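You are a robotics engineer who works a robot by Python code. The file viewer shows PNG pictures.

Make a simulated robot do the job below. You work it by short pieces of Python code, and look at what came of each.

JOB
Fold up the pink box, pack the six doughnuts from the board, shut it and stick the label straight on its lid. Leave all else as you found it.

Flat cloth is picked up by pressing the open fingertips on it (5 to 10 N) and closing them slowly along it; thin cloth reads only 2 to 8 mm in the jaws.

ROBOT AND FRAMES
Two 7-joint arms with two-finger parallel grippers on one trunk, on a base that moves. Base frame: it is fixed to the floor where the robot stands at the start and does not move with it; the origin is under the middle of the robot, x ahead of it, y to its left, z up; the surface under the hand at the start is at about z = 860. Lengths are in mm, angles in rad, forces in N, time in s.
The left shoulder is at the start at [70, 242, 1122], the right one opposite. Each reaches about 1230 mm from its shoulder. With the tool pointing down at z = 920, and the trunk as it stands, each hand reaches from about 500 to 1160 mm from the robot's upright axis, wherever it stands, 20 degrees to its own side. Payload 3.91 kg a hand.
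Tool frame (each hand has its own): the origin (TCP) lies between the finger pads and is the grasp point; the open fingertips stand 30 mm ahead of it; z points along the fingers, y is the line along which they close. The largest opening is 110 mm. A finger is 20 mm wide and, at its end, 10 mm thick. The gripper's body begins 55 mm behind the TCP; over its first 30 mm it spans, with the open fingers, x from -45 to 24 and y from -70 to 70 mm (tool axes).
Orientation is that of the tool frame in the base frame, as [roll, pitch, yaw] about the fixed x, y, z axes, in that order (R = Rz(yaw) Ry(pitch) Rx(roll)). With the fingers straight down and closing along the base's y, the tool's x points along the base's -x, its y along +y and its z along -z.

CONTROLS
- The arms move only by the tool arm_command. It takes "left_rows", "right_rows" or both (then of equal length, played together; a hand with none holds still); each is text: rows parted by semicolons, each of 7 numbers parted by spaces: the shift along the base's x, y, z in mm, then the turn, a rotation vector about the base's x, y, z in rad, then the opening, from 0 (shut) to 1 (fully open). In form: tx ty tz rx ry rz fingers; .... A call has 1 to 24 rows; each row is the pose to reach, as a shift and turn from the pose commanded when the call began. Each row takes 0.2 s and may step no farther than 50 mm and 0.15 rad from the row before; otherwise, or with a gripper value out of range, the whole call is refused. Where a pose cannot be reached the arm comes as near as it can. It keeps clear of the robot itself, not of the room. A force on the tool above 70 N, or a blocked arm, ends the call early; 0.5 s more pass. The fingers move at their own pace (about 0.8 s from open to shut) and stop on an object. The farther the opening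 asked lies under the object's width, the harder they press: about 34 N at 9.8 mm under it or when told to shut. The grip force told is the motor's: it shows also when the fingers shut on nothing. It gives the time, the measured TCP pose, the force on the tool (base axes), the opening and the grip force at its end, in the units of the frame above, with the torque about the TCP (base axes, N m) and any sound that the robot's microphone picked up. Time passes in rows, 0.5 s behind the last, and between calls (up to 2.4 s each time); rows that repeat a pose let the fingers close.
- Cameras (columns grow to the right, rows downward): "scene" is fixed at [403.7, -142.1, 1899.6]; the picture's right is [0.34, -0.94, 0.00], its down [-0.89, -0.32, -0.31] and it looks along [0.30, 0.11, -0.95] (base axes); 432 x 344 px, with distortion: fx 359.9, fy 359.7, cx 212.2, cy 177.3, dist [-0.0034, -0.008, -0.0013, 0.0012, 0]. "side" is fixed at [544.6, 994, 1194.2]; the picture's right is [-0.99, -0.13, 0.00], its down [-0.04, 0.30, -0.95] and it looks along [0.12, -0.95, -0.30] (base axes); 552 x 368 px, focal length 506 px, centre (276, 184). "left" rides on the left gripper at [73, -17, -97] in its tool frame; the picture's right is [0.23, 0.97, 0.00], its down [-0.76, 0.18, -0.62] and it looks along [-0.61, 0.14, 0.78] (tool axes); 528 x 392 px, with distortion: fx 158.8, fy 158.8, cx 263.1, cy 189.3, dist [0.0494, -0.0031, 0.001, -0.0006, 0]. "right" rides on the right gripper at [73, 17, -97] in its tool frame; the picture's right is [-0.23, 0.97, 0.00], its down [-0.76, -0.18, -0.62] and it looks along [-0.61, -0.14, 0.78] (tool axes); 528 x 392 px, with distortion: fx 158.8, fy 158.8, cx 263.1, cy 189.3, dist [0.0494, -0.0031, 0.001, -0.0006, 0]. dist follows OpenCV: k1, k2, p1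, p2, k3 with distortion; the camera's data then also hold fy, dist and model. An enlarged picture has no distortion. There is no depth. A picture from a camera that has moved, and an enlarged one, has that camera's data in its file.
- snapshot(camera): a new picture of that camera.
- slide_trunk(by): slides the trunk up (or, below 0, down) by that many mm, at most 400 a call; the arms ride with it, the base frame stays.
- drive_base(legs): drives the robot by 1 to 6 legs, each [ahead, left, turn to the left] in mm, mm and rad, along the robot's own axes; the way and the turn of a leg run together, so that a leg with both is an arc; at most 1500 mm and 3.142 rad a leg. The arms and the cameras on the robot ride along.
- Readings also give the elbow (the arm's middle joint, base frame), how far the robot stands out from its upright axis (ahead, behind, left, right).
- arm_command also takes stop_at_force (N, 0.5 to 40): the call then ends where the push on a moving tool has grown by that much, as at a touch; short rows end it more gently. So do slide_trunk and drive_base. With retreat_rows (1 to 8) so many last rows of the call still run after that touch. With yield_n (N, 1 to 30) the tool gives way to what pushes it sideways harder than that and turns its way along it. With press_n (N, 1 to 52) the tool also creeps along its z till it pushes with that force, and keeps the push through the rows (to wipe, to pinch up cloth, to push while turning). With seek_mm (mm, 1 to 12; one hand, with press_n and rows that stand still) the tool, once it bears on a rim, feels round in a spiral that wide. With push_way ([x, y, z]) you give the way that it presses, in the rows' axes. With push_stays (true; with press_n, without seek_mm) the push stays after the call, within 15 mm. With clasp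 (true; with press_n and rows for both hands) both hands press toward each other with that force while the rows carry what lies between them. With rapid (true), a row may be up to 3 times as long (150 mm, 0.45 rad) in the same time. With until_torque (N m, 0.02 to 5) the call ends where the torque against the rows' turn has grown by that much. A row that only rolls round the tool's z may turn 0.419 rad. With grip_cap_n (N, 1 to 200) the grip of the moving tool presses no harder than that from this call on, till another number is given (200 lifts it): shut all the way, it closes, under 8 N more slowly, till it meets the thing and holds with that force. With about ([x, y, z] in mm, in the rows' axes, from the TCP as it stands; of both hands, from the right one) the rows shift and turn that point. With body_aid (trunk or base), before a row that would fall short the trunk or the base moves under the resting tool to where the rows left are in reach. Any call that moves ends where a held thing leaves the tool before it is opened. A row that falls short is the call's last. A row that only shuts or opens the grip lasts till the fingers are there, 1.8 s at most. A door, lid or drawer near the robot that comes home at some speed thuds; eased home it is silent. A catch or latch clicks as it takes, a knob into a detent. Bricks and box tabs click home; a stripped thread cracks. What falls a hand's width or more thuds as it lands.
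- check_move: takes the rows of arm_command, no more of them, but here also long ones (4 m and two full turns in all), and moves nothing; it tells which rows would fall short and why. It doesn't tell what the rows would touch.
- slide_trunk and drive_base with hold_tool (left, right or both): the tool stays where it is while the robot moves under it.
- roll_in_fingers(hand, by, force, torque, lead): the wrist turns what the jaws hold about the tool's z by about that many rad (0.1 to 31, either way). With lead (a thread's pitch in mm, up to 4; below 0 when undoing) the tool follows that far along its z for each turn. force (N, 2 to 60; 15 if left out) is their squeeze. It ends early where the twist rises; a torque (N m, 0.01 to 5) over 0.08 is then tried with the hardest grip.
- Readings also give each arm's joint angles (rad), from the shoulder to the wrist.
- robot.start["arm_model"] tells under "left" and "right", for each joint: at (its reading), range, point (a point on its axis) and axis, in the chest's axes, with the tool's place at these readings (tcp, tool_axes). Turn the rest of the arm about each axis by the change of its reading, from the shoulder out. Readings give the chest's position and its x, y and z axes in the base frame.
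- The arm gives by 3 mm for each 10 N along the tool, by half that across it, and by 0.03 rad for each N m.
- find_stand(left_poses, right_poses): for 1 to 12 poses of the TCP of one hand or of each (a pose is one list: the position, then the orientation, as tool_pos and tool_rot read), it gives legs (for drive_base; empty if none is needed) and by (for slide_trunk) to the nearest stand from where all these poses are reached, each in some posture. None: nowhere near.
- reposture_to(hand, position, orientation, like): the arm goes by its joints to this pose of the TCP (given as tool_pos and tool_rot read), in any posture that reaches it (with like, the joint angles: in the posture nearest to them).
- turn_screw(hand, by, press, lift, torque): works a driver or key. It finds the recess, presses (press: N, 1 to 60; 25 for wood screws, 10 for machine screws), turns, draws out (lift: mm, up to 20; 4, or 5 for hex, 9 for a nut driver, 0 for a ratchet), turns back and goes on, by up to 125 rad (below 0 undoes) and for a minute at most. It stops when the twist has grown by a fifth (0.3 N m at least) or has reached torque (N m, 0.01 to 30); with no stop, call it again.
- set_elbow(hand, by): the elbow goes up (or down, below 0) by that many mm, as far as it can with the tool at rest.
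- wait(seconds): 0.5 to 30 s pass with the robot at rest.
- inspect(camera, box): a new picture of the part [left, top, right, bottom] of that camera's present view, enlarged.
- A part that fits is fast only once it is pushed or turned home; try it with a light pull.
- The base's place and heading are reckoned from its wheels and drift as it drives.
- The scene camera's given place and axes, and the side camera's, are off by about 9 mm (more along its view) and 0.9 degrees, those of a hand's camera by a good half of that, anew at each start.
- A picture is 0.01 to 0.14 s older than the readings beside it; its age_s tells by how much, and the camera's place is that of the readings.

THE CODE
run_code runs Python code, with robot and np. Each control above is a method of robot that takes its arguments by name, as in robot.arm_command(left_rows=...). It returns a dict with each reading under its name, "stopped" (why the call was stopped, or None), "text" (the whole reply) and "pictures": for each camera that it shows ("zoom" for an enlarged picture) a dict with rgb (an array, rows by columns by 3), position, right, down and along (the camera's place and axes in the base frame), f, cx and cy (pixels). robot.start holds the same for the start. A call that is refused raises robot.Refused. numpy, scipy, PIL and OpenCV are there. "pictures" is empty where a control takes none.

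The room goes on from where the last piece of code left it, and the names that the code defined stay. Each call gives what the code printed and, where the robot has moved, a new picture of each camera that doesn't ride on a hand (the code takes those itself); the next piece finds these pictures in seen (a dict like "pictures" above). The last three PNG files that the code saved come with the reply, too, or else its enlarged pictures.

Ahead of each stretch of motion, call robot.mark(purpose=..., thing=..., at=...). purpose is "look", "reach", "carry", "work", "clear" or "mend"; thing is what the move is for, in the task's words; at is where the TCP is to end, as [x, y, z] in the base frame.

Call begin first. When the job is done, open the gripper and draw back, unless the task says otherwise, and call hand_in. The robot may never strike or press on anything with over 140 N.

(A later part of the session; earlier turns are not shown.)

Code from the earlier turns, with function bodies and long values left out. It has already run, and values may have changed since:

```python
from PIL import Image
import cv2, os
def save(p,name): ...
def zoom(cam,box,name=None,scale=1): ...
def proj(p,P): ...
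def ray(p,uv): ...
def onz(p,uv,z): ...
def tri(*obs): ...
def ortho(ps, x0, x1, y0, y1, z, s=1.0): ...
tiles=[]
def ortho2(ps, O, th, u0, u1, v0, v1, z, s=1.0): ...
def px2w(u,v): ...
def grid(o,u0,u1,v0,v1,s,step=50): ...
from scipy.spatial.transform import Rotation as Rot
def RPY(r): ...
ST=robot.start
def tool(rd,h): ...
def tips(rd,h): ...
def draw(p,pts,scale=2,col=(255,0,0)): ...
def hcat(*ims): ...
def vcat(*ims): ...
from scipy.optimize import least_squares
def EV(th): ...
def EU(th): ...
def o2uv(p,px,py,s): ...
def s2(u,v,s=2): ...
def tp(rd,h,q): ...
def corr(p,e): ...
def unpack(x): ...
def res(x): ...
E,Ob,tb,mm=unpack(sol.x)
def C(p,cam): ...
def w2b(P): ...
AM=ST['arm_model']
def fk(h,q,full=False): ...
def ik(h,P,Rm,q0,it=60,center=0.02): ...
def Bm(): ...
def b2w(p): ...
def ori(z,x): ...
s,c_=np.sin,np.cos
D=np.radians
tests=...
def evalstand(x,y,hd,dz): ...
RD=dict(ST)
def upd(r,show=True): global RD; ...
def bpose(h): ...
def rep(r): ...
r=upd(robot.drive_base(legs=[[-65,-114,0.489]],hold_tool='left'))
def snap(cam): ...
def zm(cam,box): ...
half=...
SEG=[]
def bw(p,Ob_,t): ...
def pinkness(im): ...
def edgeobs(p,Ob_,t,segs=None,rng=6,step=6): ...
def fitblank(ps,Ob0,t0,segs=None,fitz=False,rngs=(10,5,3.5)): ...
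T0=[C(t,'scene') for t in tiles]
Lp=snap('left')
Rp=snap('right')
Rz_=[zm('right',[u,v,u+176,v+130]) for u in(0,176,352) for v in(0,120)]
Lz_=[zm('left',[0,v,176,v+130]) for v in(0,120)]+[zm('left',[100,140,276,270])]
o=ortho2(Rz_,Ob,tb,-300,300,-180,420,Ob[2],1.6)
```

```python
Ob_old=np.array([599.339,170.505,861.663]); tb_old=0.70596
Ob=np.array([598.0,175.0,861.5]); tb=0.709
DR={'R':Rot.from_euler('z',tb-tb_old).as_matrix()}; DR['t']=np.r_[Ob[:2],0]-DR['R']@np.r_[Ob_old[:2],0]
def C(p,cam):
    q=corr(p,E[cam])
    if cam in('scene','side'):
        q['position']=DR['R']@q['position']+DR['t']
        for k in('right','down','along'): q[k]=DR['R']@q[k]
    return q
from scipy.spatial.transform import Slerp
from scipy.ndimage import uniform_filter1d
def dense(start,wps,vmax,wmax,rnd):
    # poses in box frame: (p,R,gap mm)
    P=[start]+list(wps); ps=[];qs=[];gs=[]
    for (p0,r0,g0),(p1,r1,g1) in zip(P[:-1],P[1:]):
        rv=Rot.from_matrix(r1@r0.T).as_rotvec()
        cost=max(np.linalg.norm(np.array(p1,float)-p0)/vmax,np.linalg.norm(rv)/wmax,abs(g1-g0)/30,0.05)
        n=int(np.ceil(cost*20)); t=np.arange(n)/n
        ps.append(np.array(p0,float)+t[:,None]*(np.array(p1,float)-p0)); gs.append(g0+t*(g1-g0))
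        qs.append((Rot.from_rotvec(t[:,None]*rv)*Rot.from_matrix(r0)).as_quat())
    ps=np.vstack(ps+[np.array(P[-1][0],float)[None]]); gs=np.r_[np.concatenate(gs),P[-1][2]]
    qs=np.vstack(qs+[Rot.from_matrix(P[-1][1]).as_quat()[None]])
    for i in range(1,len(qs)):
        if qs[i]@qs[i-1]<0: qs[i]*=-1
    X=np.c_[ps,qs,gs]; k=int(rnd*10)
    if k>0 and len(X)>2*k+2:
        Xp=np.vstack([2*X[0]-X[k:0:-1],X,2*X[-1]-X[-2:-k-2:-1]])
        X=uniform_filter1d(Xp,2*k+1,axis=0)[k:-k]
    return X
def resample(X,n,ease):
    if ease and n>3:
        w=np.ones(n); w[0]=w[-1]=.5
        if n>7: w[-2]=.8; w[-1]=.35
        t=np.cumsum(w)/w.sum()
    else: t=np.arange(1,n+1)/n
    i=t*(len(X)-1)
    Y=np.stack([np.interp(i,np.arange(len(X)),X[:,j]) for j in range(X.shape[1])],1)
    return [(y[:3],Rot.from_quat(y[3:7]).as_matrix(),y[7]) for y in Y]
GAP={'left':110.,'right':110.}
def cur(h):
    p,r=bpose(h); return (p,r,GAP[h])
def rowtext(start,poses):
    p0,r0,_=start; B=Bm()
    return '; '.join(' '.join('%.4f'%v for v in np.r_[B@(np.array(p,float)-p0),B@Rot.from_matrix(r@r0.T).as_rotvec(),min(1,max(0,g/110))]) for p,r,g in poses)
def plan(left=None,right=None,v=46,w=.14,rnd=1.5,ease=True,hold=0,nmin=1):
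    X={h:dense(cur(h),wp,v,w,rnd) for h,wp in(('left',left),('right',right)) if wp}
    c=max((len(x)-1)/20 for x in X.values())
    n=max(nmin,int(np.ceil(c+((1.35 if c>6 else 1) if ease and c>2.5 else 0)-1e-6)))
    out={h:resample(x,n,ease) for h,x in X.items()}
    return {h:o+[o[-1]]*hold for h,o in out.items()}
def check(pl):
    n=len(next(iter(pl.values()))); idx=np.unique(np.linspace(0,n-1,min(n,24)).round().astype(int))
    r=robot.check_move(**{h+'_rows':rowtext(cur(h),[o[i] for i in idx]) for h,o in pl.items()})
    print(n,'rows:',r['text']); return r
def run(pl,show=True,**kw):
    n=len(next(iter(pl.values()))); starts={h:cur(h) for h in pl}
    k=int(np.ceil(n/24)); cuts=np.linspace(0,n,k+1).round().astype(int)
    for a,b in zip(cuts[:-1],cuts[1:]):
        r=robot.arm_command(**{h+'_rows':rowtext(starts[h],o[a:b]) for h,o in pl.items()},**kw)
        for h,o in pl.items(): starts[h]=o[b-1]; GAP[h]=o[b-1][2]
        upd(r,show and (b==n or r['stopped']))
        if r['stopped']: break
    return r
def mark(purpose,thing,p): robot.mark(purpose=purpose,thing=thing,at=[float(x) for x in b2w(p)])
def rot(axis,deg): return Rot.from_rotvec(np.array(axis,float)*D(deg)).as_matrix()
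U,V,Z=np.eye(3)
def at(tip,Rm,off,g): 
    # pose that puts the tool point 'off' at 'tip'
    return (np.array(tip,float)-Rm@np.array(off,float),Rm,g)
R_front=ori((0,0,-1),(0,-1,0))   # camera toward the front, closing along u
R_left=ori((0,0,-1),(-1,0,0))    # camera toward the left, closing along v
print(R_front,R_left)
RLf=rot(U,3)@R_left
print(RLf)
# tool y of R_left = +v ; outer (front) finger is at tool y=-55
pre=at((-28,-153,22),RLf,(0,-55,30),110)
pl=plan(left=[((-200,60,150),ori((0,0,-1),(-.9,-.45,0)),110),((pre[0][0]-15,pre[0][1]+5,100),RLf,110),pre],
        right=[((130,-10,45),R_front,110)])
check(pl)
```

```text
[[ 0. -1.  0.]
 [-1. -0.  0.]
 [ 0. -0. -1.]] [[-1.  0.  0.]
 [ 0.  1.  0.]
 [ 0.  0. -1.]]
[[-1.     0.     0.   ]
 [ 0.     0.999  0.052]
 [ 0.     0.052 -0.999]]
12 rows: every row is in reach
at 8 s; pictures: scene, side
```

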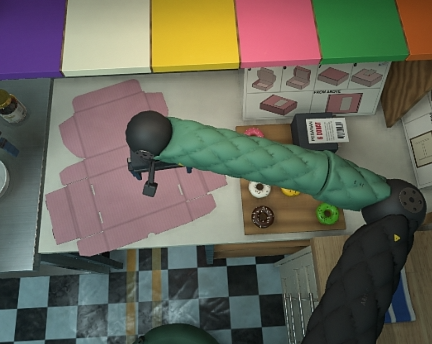

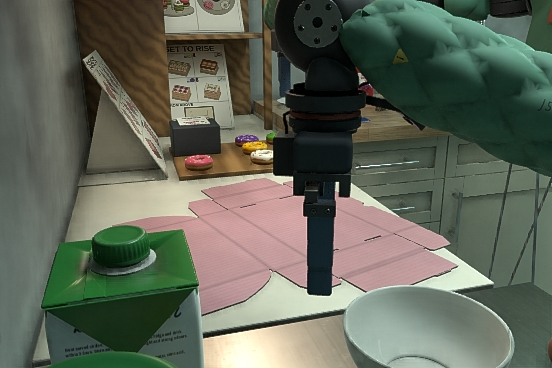

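```python
pre=at((-28,-153,12),RLf,(0,-55,30),110)
pl=plan(left=[((-200,60,150),ori((0,0,-1),(-.9,-.45,0)),110),((pre[0][0]-15,pre[0][1]+5,100),RLf,110),pre],
        right=[((130,-10,40),R_front,110)])
mark('reach','pink box, front wall',pre[0])
r=run(pl)
Lz_=[zm('left',[u,v,u+176,v+130]) for u in(0,176,352) for v in(0,120)]
Rz_=[zm('right',[u,v,u+176,v+130]) for u in(0,176,352) for v in(0,120)]
print('L',fitblank(Lz_,Ob,tb,fitz=True,rngs=(5,3.5))); print('R',fitblank(Rz_,Ob,tb,fitz=True,rngs=(5,3.5)))
def look(scale=1.5,name='a.png'):
    global Lp,Rp
    Lp=snap('left');Rp=snap('right')
    Image.fromarray(hcat(*[cv2.resize(p['rgb'][:300],None,fx=scale,fy=scale,interpolation=cv2.INTER_CUBIC) for p in(Lp,Rp)])).save(name)
look()
def overlay(ps,u0,u1,v0,v1,s,z=0):
    o=ortho2(ps,Ob,tb,u0,u1,v0,v1,Ob[2]+z,s)
    for a,b in SEG: cv2.line(o,(int((a[0]-u0)*s),int((v1-a[1])*s)),(int((b[0]-u0)*s),int((v1-b[1])*s)),(0,255,0),1)
    return o
Image.fromarray(hcat(overlay(Lz_,-150,150,-200,100,2.5),overlay(Rz_,0,300,-200,200,2))).save('b.png')
```

```text
t=11.3 stopped=None
 L tcp [-31.5 -98.4  45.9] z [-0.003  0.053 -0.999] gap 109.6 F [ 0.8 -0.  -0.1] T [ 0.03 -0.01  0.02] g 0
 R tcp [129.1 -11.8  39.6] z [ 0.001  0.002 -1.   ] gap 110.1 F [-0.1  0.2 -0.4] T [ 0.02 -0.03  0.04] g 0 
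  | left joints allow a turn about the tool's z of: [3.316, -2.967] | right joints allow a turn about the tool's z of: [5.411, -0.698]
L (array([626.886, 142.865, 861.52 ]), np.float64(0.7094354712462234), 19, np.float64(0.019287931732336006))
R (array([598.907, 175.196, 858.223]), np.float64(0.7062772020001747), 25, np.float64(0.023996366344533726))
at 11 s; pictures: scene, side, a.png, b.png
```

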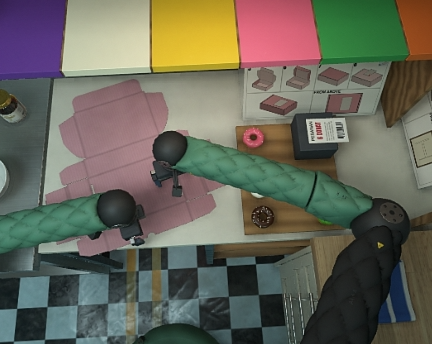

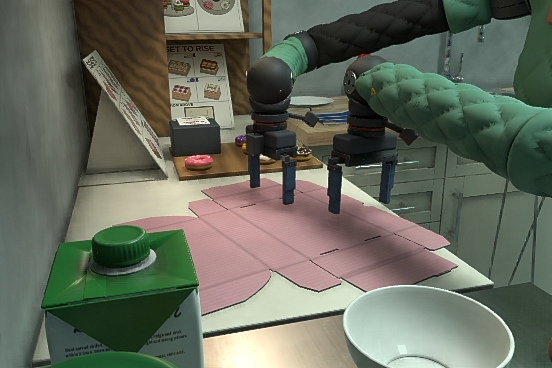

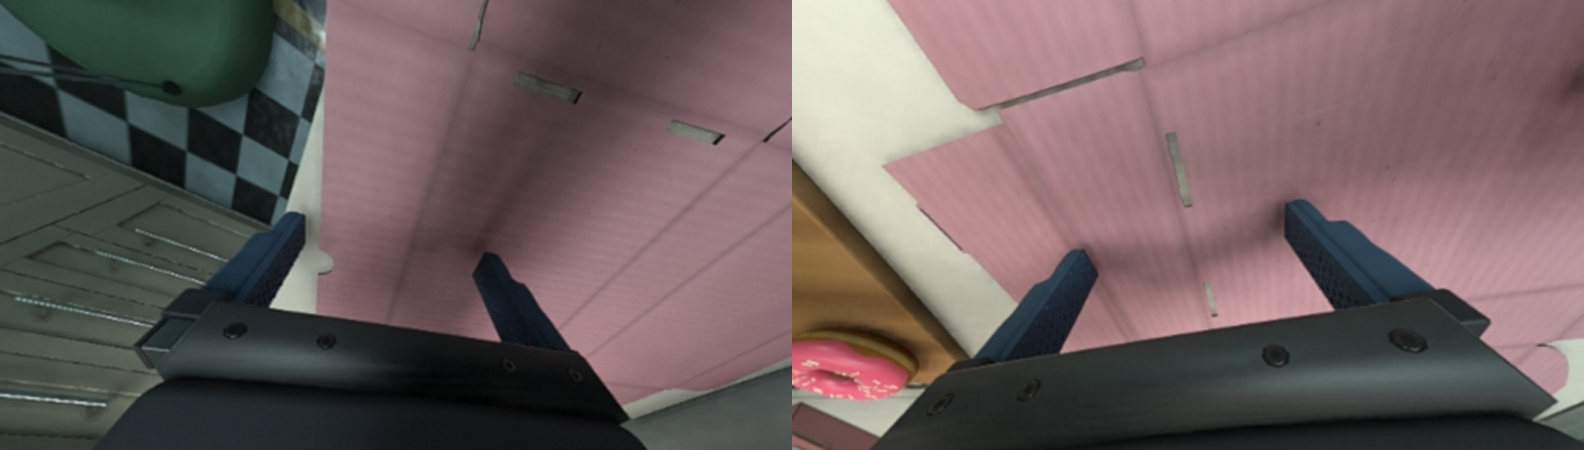

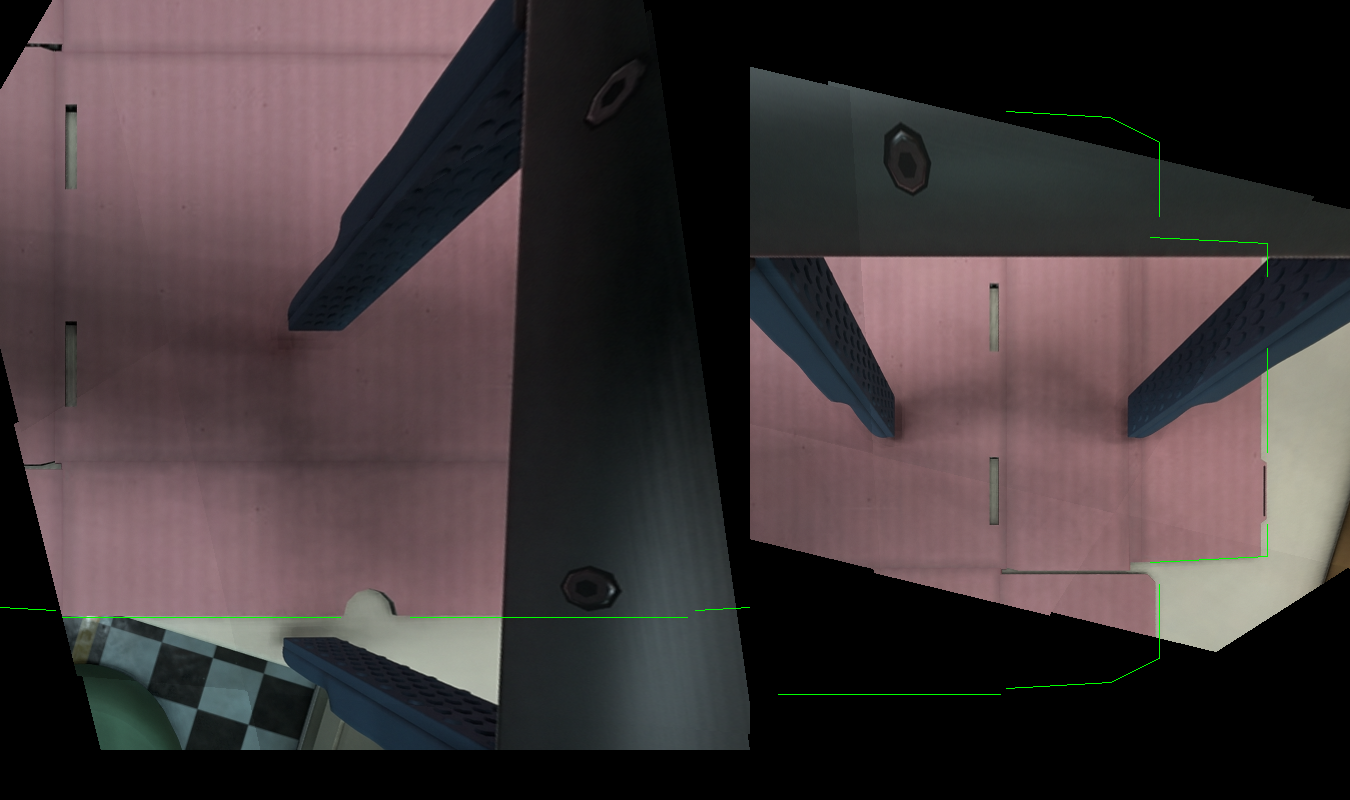

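```python
def still(h,n): return {h:[cur(h)]*n}
def way(d): return [float(x) for x in Bm()@(np.array(d,float)/np.linalg.norm(d))]
def tip(h,off):
    p,r=bpose(h); return p+r@np.array(off,float)
mark('work','pink box, hold it down',(129,-12,30))
r=run(still('right',8),press_n=25,push_stays=True)
mark('reach','pink box, front wall',(-28,-98,30))
p,Rm,g=cur('left')
r=run({'left':[(p+np.array([1.5,.8,-4*k]),Rm,g) for k in range(1,6)]},stop_at_force=2.5)
print(tip('left',(0,-55,30)),tip('left',(0,55,30)),tip('right',(0,-55,30)),tip('right',(0,55,30)))
```

```text
t=13.1 stopped=None
 L tcp [-31.6 -98.4  46.2] z [-0.003  0.053 -0.999] gap 109.6 F [-0.8  0.4 -0.2] T [ 0.03  0.01 -0.01] g 0
 R tcp [130.2 -11.2  32.3] z [-0.001  0.002 -1.   ] gap 109.7 F [-0.2 -5.  24.3] T [-0.19 -0.26 -0.06] g 0 
  | right joints allow a turn about the tool's z of: [5.411, -0.698]
t=14.7 stopped=stopped in row 5 (left hand): the force on the tool changed by as much as was asked; the commanded pose now lies on the row's line, as far along as the tool got
 L tcp [ -26.9 -100.6   31.6] z [-0.003  0.052 -0.999] gap 109.6 F [-0.1 -0.6  0.6] T [-0.06 -0.01  0.03] g 0
 R tcp [130.2 -11.2  32.3] z [-0.001  0.002 -1.   ] gap 109.7 F [-0.6 -5.7 24.5] T [-0.18 -0.12 -0.04] g 0 
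  | left joints allow a turn about the tool's z of: [3.316, -2.967] | stopped in row 5 (left hand): the force on the tool changed by as much as was asked; the commanded pose now lies on the row's line, as far along as the tool got
[ -26.725 -154.014   -1.196] [-27.28  -44.162   4.476] [185.19  -11.294   2.267] [ 75.191 -10.919   2.333]
at 15 s; pictures: scene, side
```

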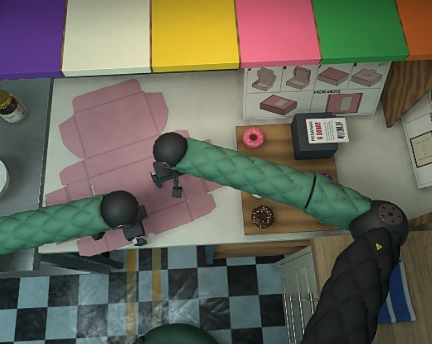

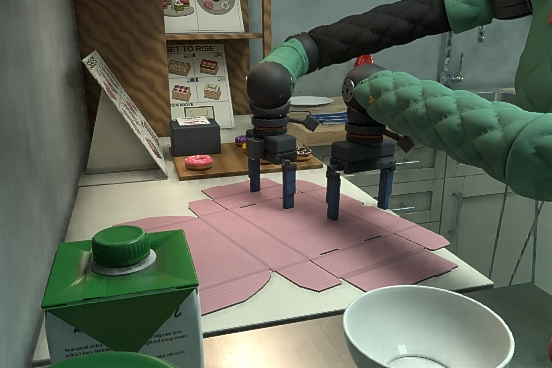

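```python
def zat(cam,Pb,half,scale=1.5):
    base=snap(cam) if cam in('left','right') else C(robot.start['pictures'][cam],cam)
    q=proj(base,b2w(Pb))[0]; H,W=base['rgb'].shape[:2]; hv=half*H/W
    u=np.clip(q[0],half,W-half); v=np.clip(q[1],hv,H-hv)
    p=zm(cam,[u-half,v-hv,u+half,v+hv]); 
    return p
def big(p,s=1.5): return cv2.resize(p['rgb'],None,fx=s,fy=s,interpolation=cv2.INTER_CUBIC)
def sv(name,*ims): Image.fromarray(hcat(*ims)).save(name)
sv('a.png',big(zat('left',(-28,-150,0),45)),big(zat('side',(-28,-130,10),46)))
```

```text
at 15 s; pictures: a.png
```

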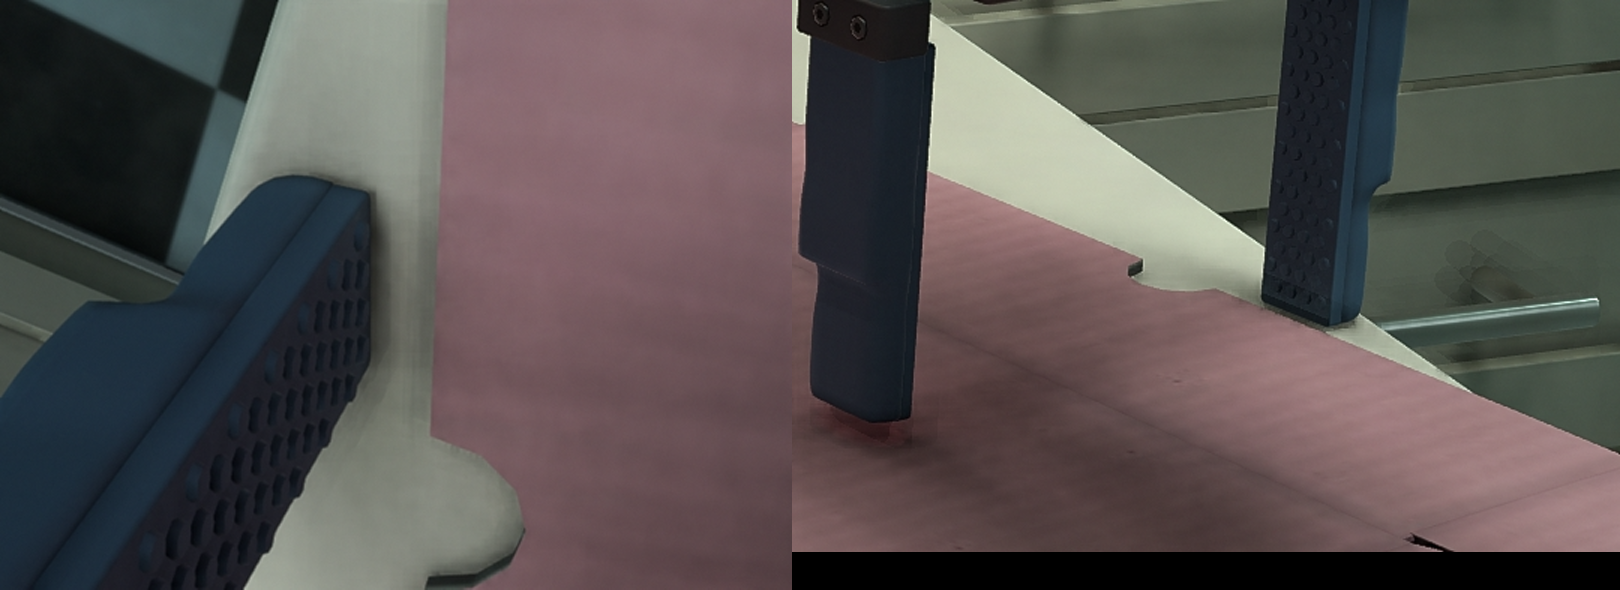

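```python
mark('work','pink box, front wall',(-27,-93,31))
p,Rm,g=cur('left')
r=run({'left':[(p+np.array([0,d,-.3]),Rm,g) for d in (2,4,5,5,5,5)]},press_n=6,push_way=way((0,1,0)))
print(tip('left',(0,-55,30)))
sv('a.png',big(zat('left',(-28,-150,0),45)),big(zat('side',(-28,-130,10),46)))
```

```text
t=16.1 stopped=None
 L tcp [-26.3 -90.6  31.6] z [-0.005  0.05  -0.999] gap 109.6 F [-1.7 -5.2  0.3] T [-0.17  0.06 -0.1 ] g 0
 R tcp [130.2 -10.7  32.3] z [ 0.001  0.004 -1.   ] gap 109.7 F [ 1.4 -0.5 23.9] T [-0.08 -0.08 -0.15] g 0 
  | left joints allow a turn about the tool's z of: [3.316, -3.142]
[ -26.478 -144.036   -1.089]
at 16 s; pictures: scene, side, a.png
```

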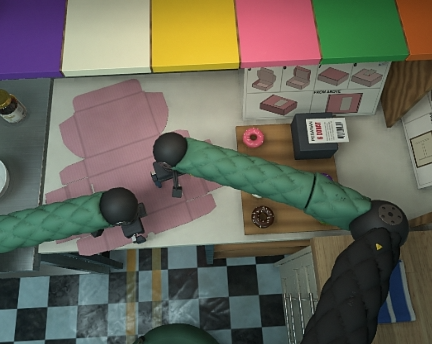

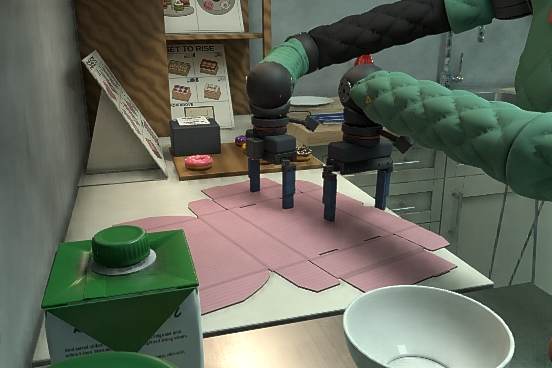

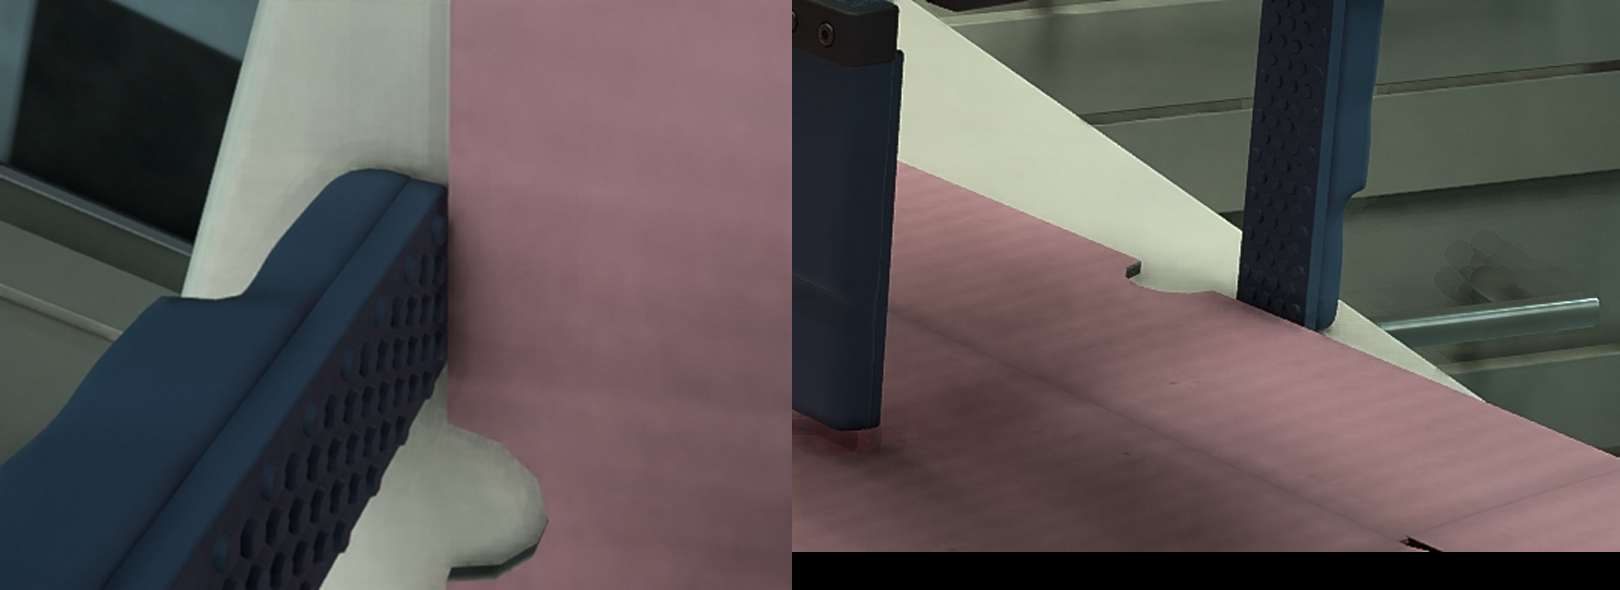

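```python
p,Rm,g=cur('left')
HF=tip('left',(0,-55,30))+np.array([0,63,0]); print(HF)
mark('work','pink box, front wall',p+np.array([0,12,36]))
r=run({'left':[(p+63*np.array([0,1-c_(D(a)),s(D(a))]),Rm,g) for a in (3,8,14,20,26,31,35)]},press_n=6,push_way=way((0,1,0)))
t=tip('left',(0,-55,30)); print(t,np.linalg.norm((t-HF)[1:]))
sv('a.png',big(zat('left',t,45)),big(zat('side',t,46)))
```

```text
[-26.478 -81.036  -1.089]
t=17.9 stopped=None
 L tcp [-27.2 -74.2  67.6] z [-0.002  0.057 -0.998] gap 109.6 F [-0.1 -0.1  0.8] T [0.02 0.01 0.  ] g 0
 R tcp [130.2 -10.5  32.3] z [-0.001  0.006 -1.   ] gap 109.8 F [ 1.  -1.1 24.9] T [-0.09 -0.06 -0.24] g 0 
  | left joints allow a turn about the tool's z of: [3.142, -2.967]
[ -27.157 -127.417   34.537] 58.48405068986973
at 18 s; pictures: scene, side, a.png
```

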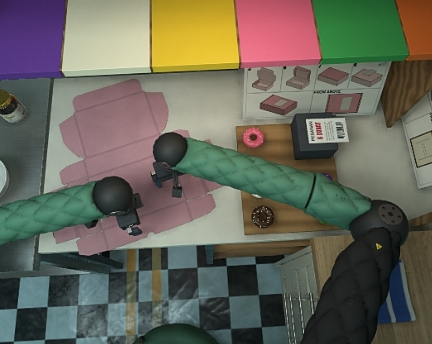

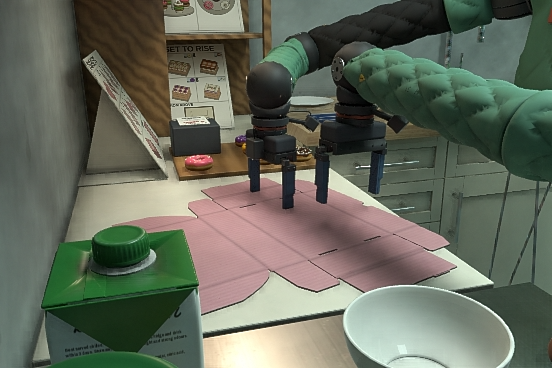

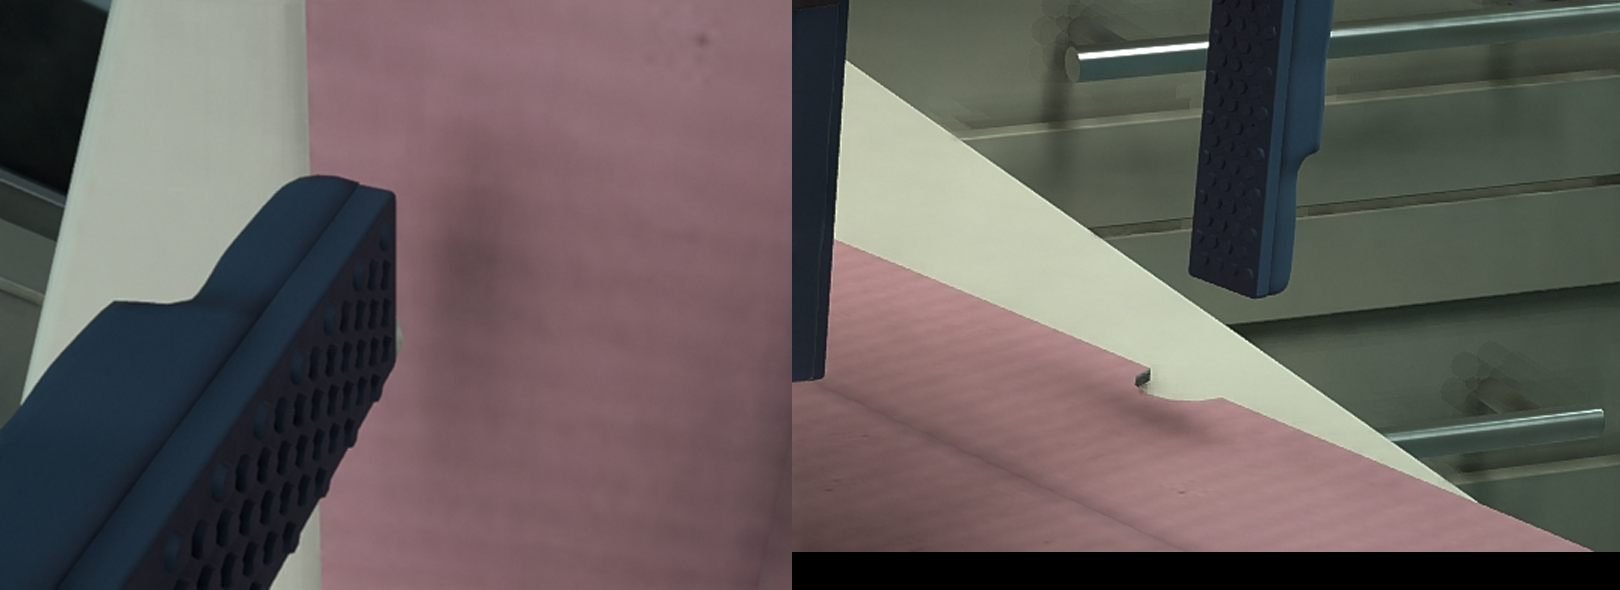

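```python
def drawb(p,lines,scale=1.5,col=(0,255,0)):
    im=big(p,scale).copy()
    for ln in lines:
        ln=np.array(ln,float); pts=[]
        for a,b in zip(ln[:-1],ln[1:]):
            pts+=[b2w(a+(b-a)*t) for t in np.linspace(0,1,8)]
        q=(proj(p,pts)+.5)*scale-.5
        if np.abs(q).max()<5000: cv2.polylines(im,[np.round(q*8).astype(np.int32)],False,col,1,cv2.LINE_AA,3)
    return im
flat=[[np.r_[a,0],np.r_[b,0]] for a,b in SEG]
a=zm('side',[380,215,470,275]); b=zm('side',[270,165,390,245])
sv('a.png',big(a),big(b))
sv('b.png',drawb(a,flat),drawb(b,flat))
look(name='c.png')
```

```text
at 18 s; pictures: a.png, b.png, c.png
```

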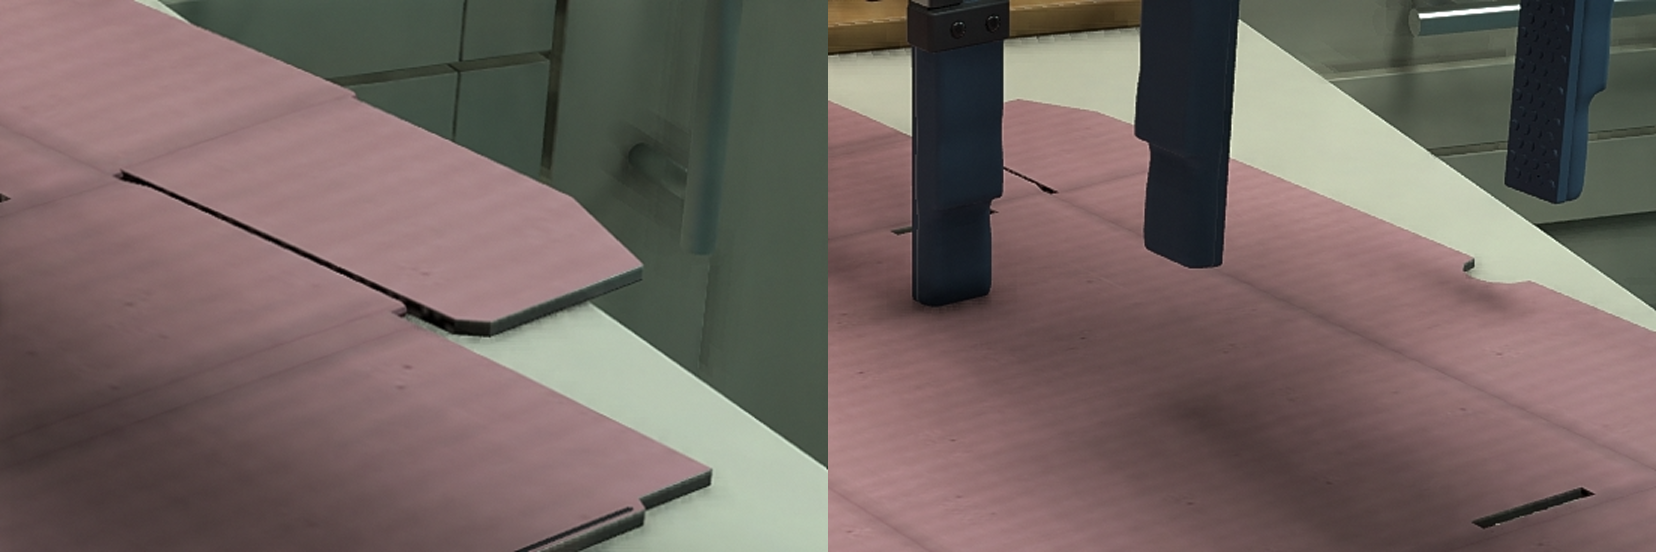

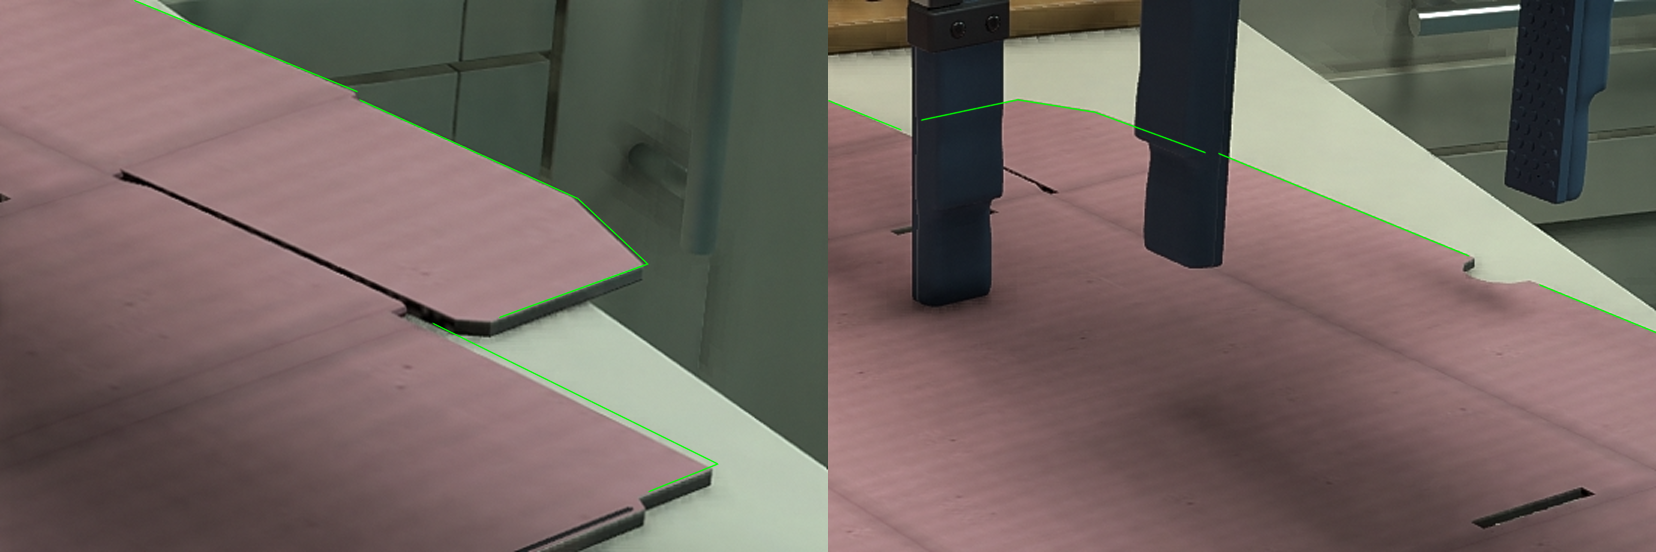

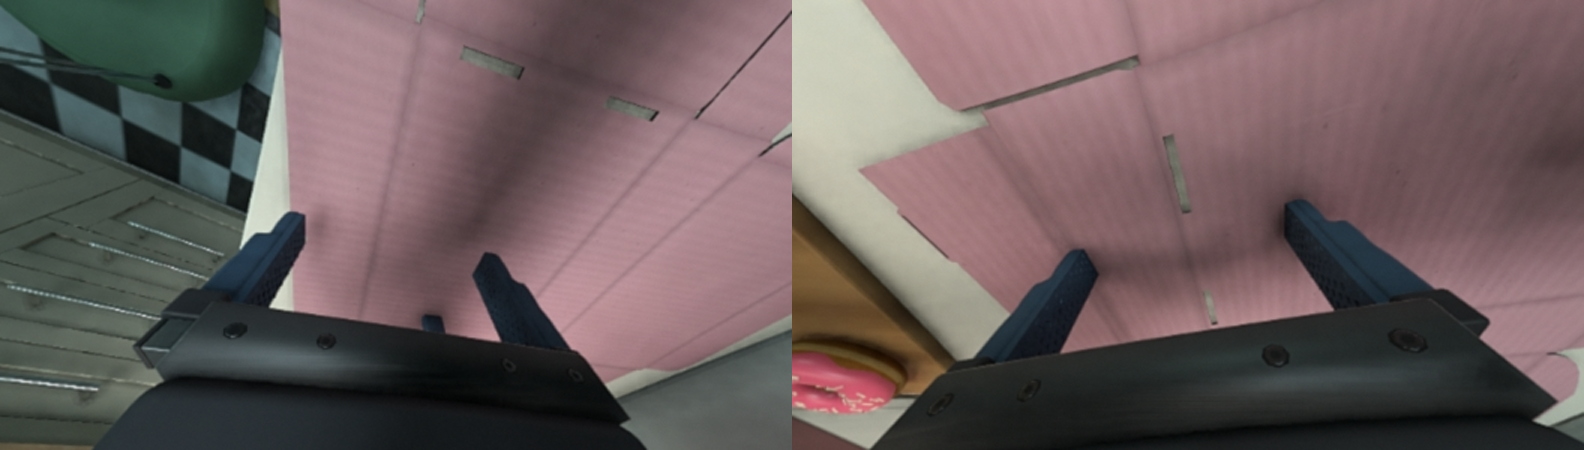

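```python
mark('mend','pink box, front wall',(-27,-96,31))
p,Rm,g=cur('left')
RLf=rot(U,2.5)@R_left
r=run(plan(left=[at((-24,-150,20),RLf,(0,-55,30),110),at((-24,-150,3),RLf,(0,-55,30),110)],v=20))
p,Rm,g=cur('left'); print(tip('left',(0,-55,30)))
r=run({'left':[(p+np.array([0,0,-2.5*k]),Rm,g) for k in range(1,5)]},stop_at_force=3)
print(tip('left',(0,-55,30)),tip('left',(0,55,30)))
p,Rm,g=cur('left')
r=run({'left':[(p+np.array([0,d,-.6]),Rm,g) for d in (2,3,4,4,4,4,4)]},press_n=10,push_way=way((0,1,0)))
t=tip('left',(0,-55,30)); print(t)
sv('a.png',big(zat('left',t,45)),big(zat('side',t,46)))
```

```text
t=18.9 stopped=None
 L tcp [-22.9 -95.1  36.3] z [ 0.003  0.045 -0.999] gap 109.6 F [-0.1  0.6  0.9] T [ 0.01 -0.01  0.02] g 0
 R tcp [130.2 -10.5  32.3] z [-0.001  0.008 -1.   ] gap 109.8 F [ 0.6 -1.6 23.6] T [-0.12 -0.02 -0.18] g 0 
  | left joints allow a turn about the tool's z of: [3.316, -2.967]
[ -22.695 -148.756    3.878]
t=20.2 stopped=stopped in row 4 (left hand): the force on the tool changed by as much as was asked; the commanded pose now lies on the row's line, as far along as the tool got
 L tcp [-24.7 -95.7  30.9] z [ 0.003  0.042 -0.999] gap 109.6 F [-0.1  0.6  0.8] T [-0.05  0.    0.02] g 0
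 R tcp [130.2 -10.5  32.3] z [-0.001  0.008 -1.   ] gap 109.8 F [ 0.2 -0.5 23.8] T [-0.08 -0.11 -0.18] g 0 
  | left joints allow a turn about the tool's z of: [3.316, -2.967] | stopped in row 4 (left hand): the force on the tool changed by as much as was asked; the commanded pose now lies on the row's line, as far along as the tool got
[ -24.389 -149.416   -1.361] [-24.754 -39.512   3.213]
t=21.7 stopped=None
 L tcp [-25.  -90.8  30.8] z [-0.001  0.033 -0.999] gap 109.6 F [ 0.1 -8.6  0.7] T [-0.3   0.06 -0.11] g 1
 R tcp [129.5 -11.2  31.8] z [-0.001  0.008 -1.   ] gap 109.8 F [ 1.6  2.5 25.8] T [-0.01 -0.09 -0.35] g 0 
  | left joints allow a turn about the tool's z of: [3.142, -3.142]
[ -25.142 -144.834   -0.976]
at 22 s; pictures: scene, side, a.png
```

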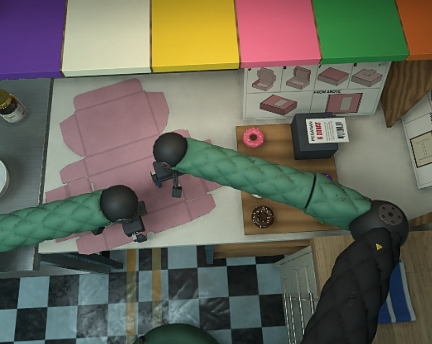

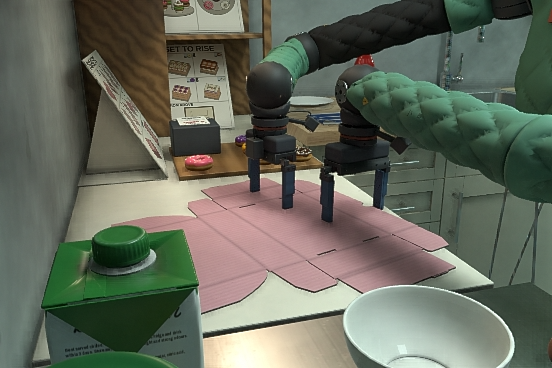

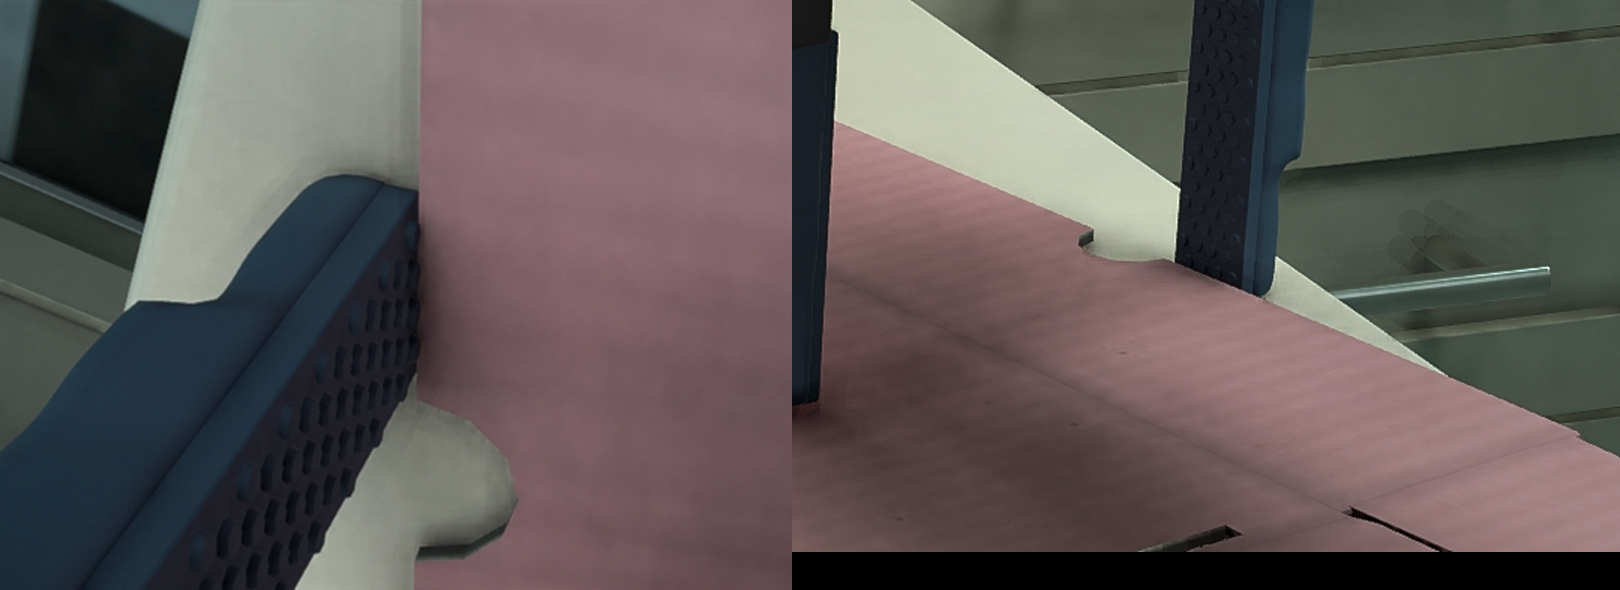

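```python
p,Rm,g=cur('left')
HF=tip('left',(0,-55,30))+np.array([0,63,0]); print(HF)
mark('work','pink box, front wall',p+np.array([0,1,12]))
r=run({'left':[(p+63*np.array([0,1-c_(D(a)),s(D(a))]),Rm,g) for a in (3,7,11)]},press_n=10,push_way=way((0,1,0)))
t=tip('left',(0,-55,30)); print(t,np.linalg.norm((t-HF)[1:]))
sv('a.png',big(zat('left',t,45)),big(zat('side',t,46)))
```

```text
[-25.142 -81.834  -0.976]
t=22.7 stopped=None
 L tcp [-25.  -87.9  41. ] z [-0.002  0.04  -0.999] gap 109.6 F [-2.4 -8.8 -3.7] T [-0.14  0.1  -0.2 ] g 0
 R tcp [129.5 -10.8  31.8] z [-0.     0.007 -1.   ] gap 109.8 F [ 1.7  2.  25.2] T [-0.03 -0.09 -0.39] g 0 
  | left joints allow a turn about the tool's z of: [3.142, -2.967]
[ -25.26  -141.638    8.847] 60.605513548819104
at 23 s; pictures: scene, side, a.png
```

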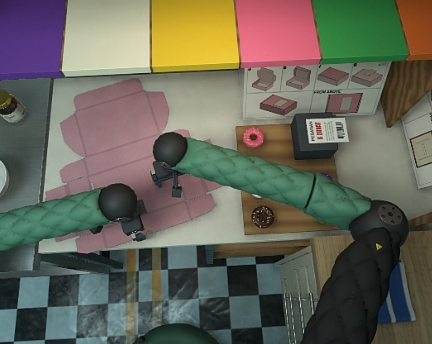

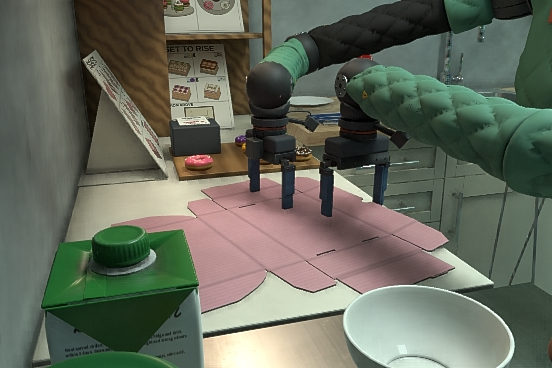

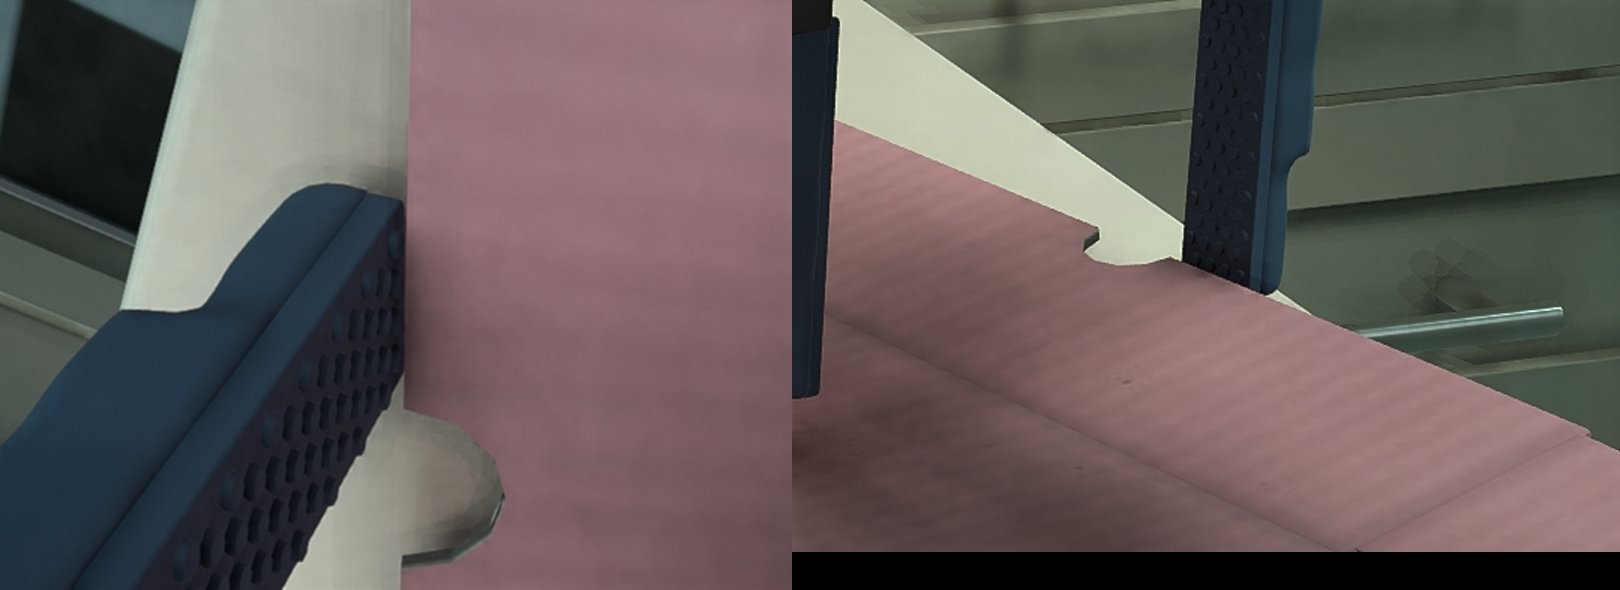

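```python
mark('work','pink box, hold it down',(129,-12,30))
r=run(still('right',3),press_n=38,push_stays=True)
def crank(h,off,d,a0,angs,Lr,N,pa,**kw):
    # d: horizontal inward direction; the tip moves on an arc from angle a0; pa: push angle below horizontal
    p,Rm,g=cur(h); d=np.array(d,float)
    f=lambda a: Lr*(-c_(D(a))*d+s(D(a))*Z)
    return run({h:[(p+f(a)-f(a0),Rm,g) for a in angs]},press_n=N,push_way=way(d*c_(D(pa))-Z*s(D(pa))),**kw)
mark('work','pink box, front wall',cur('left')[0]+np.array([0,7,20]))
r=crank('left',None,V,9,(13,18,24,30),63,13,10)
t=tip('left',(0,-55,30)); print(t,np.linalg.norm((t-HF)[1:]))
sv('a.png',big(zat('left',t,45)),big(zat('side',t,46)))
```

```text
t=23.5 stopped=None
 L tcp [-25.1 -87.9  41.3] z [-0.002  0.041 -0.999] gap 109.6 F [-2.6 -7.1 -2.5] T [-0.13  0.07 -0.2 ] g 0
 R tcp [129.5 -10.8  31.7] z [-0.     0.007 -1.   ] gap 109.8 F [ 3.4 -0.  39.1] T [-0.12 -0.07 -0.43] g 0 
  | right joints allow a turn about the tool's z of: [5.585, -0.698]
t=24.8 stopped=None
 L tcp [-23.3 -79.6  62.5] z [-0.002  0.04  -0.999] gap 109.6 F [-2.9 -7.7 -1. ] T [-0.19  0.07 -0.22] g 0
 R tcp [129.1  -8.8  31.5] z [-0.001  0.006 -1.   ] gap 109.8 F [ 2.4 -0.3 39. ] T [-0.11 -0.09 -0.53] g 0 
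  | left joints allow a turn about the tool's z of: [3.142, -2.967]
[ -23.554 -133.352   30.347] 60.29290216464124
at 25 s; pictures: scene, side, a.png
```

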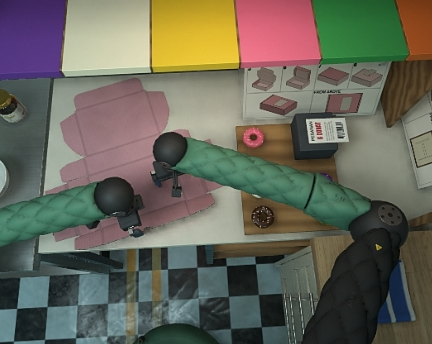

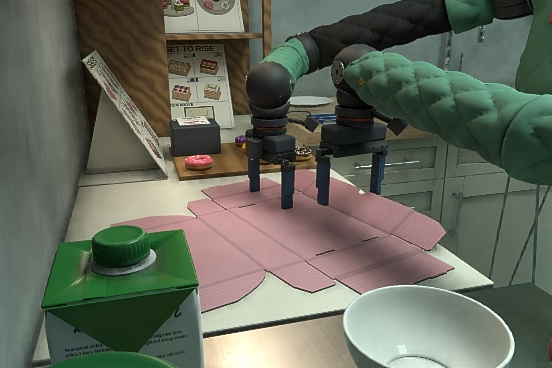

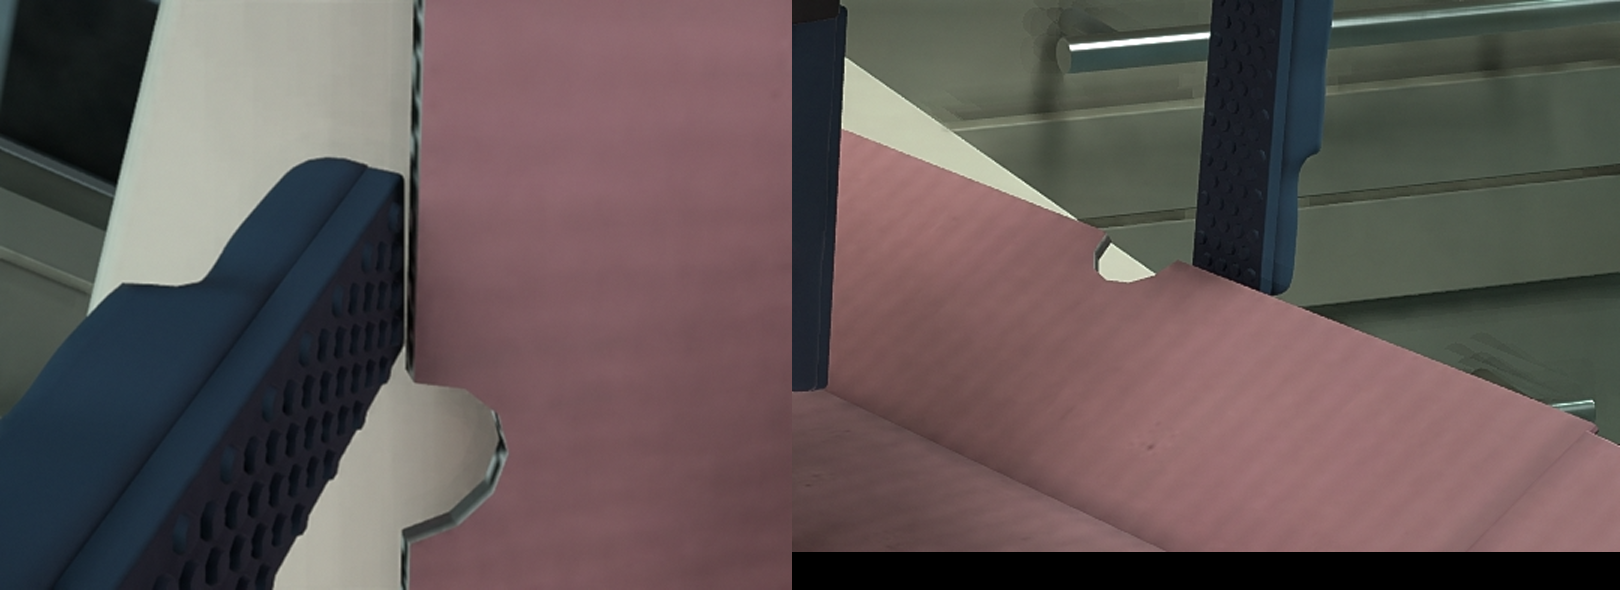

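```python
mark('work','pink box, front wall',cur('left')[0]+np.array([0,28,25]))
r=crank('left',None,V,30,(35,41,47,53,59,65),63,10,35)
t=tip('left',(0,-55,30)); print(t,np.linalg.norm((t-HF)[1:]),np.degrees(np.arctan2((t-HF)[2],-(t-HF)[1])))
sv('a.png',big(zat('left',t,45)),big(zat('side',t,46)))
```

```text
t=26.5 stopped=None
 L tcp [-23.1 -47.2  89. ] z [ 0.002  0.041 -0.999] gap 109.6 F [-0.  -0.5  0.4] T [0.01 0.01 0.01] g 0
 R tcp [129.2  -8.7  31.5] z [-0.001  0.006 -1.   ] gap 109.8 F [ 2.9 -2.4 40.5] T [-0.13 -0.11 -0.5 ] g 0 
  | left joints allow a turn about the tool's z of: [3.142, -2.967]
[ -22.873 -100.889   56.793] 60.83062547090391 71.74498583852372
at 27 s; pictures: scene, side, a.png
```

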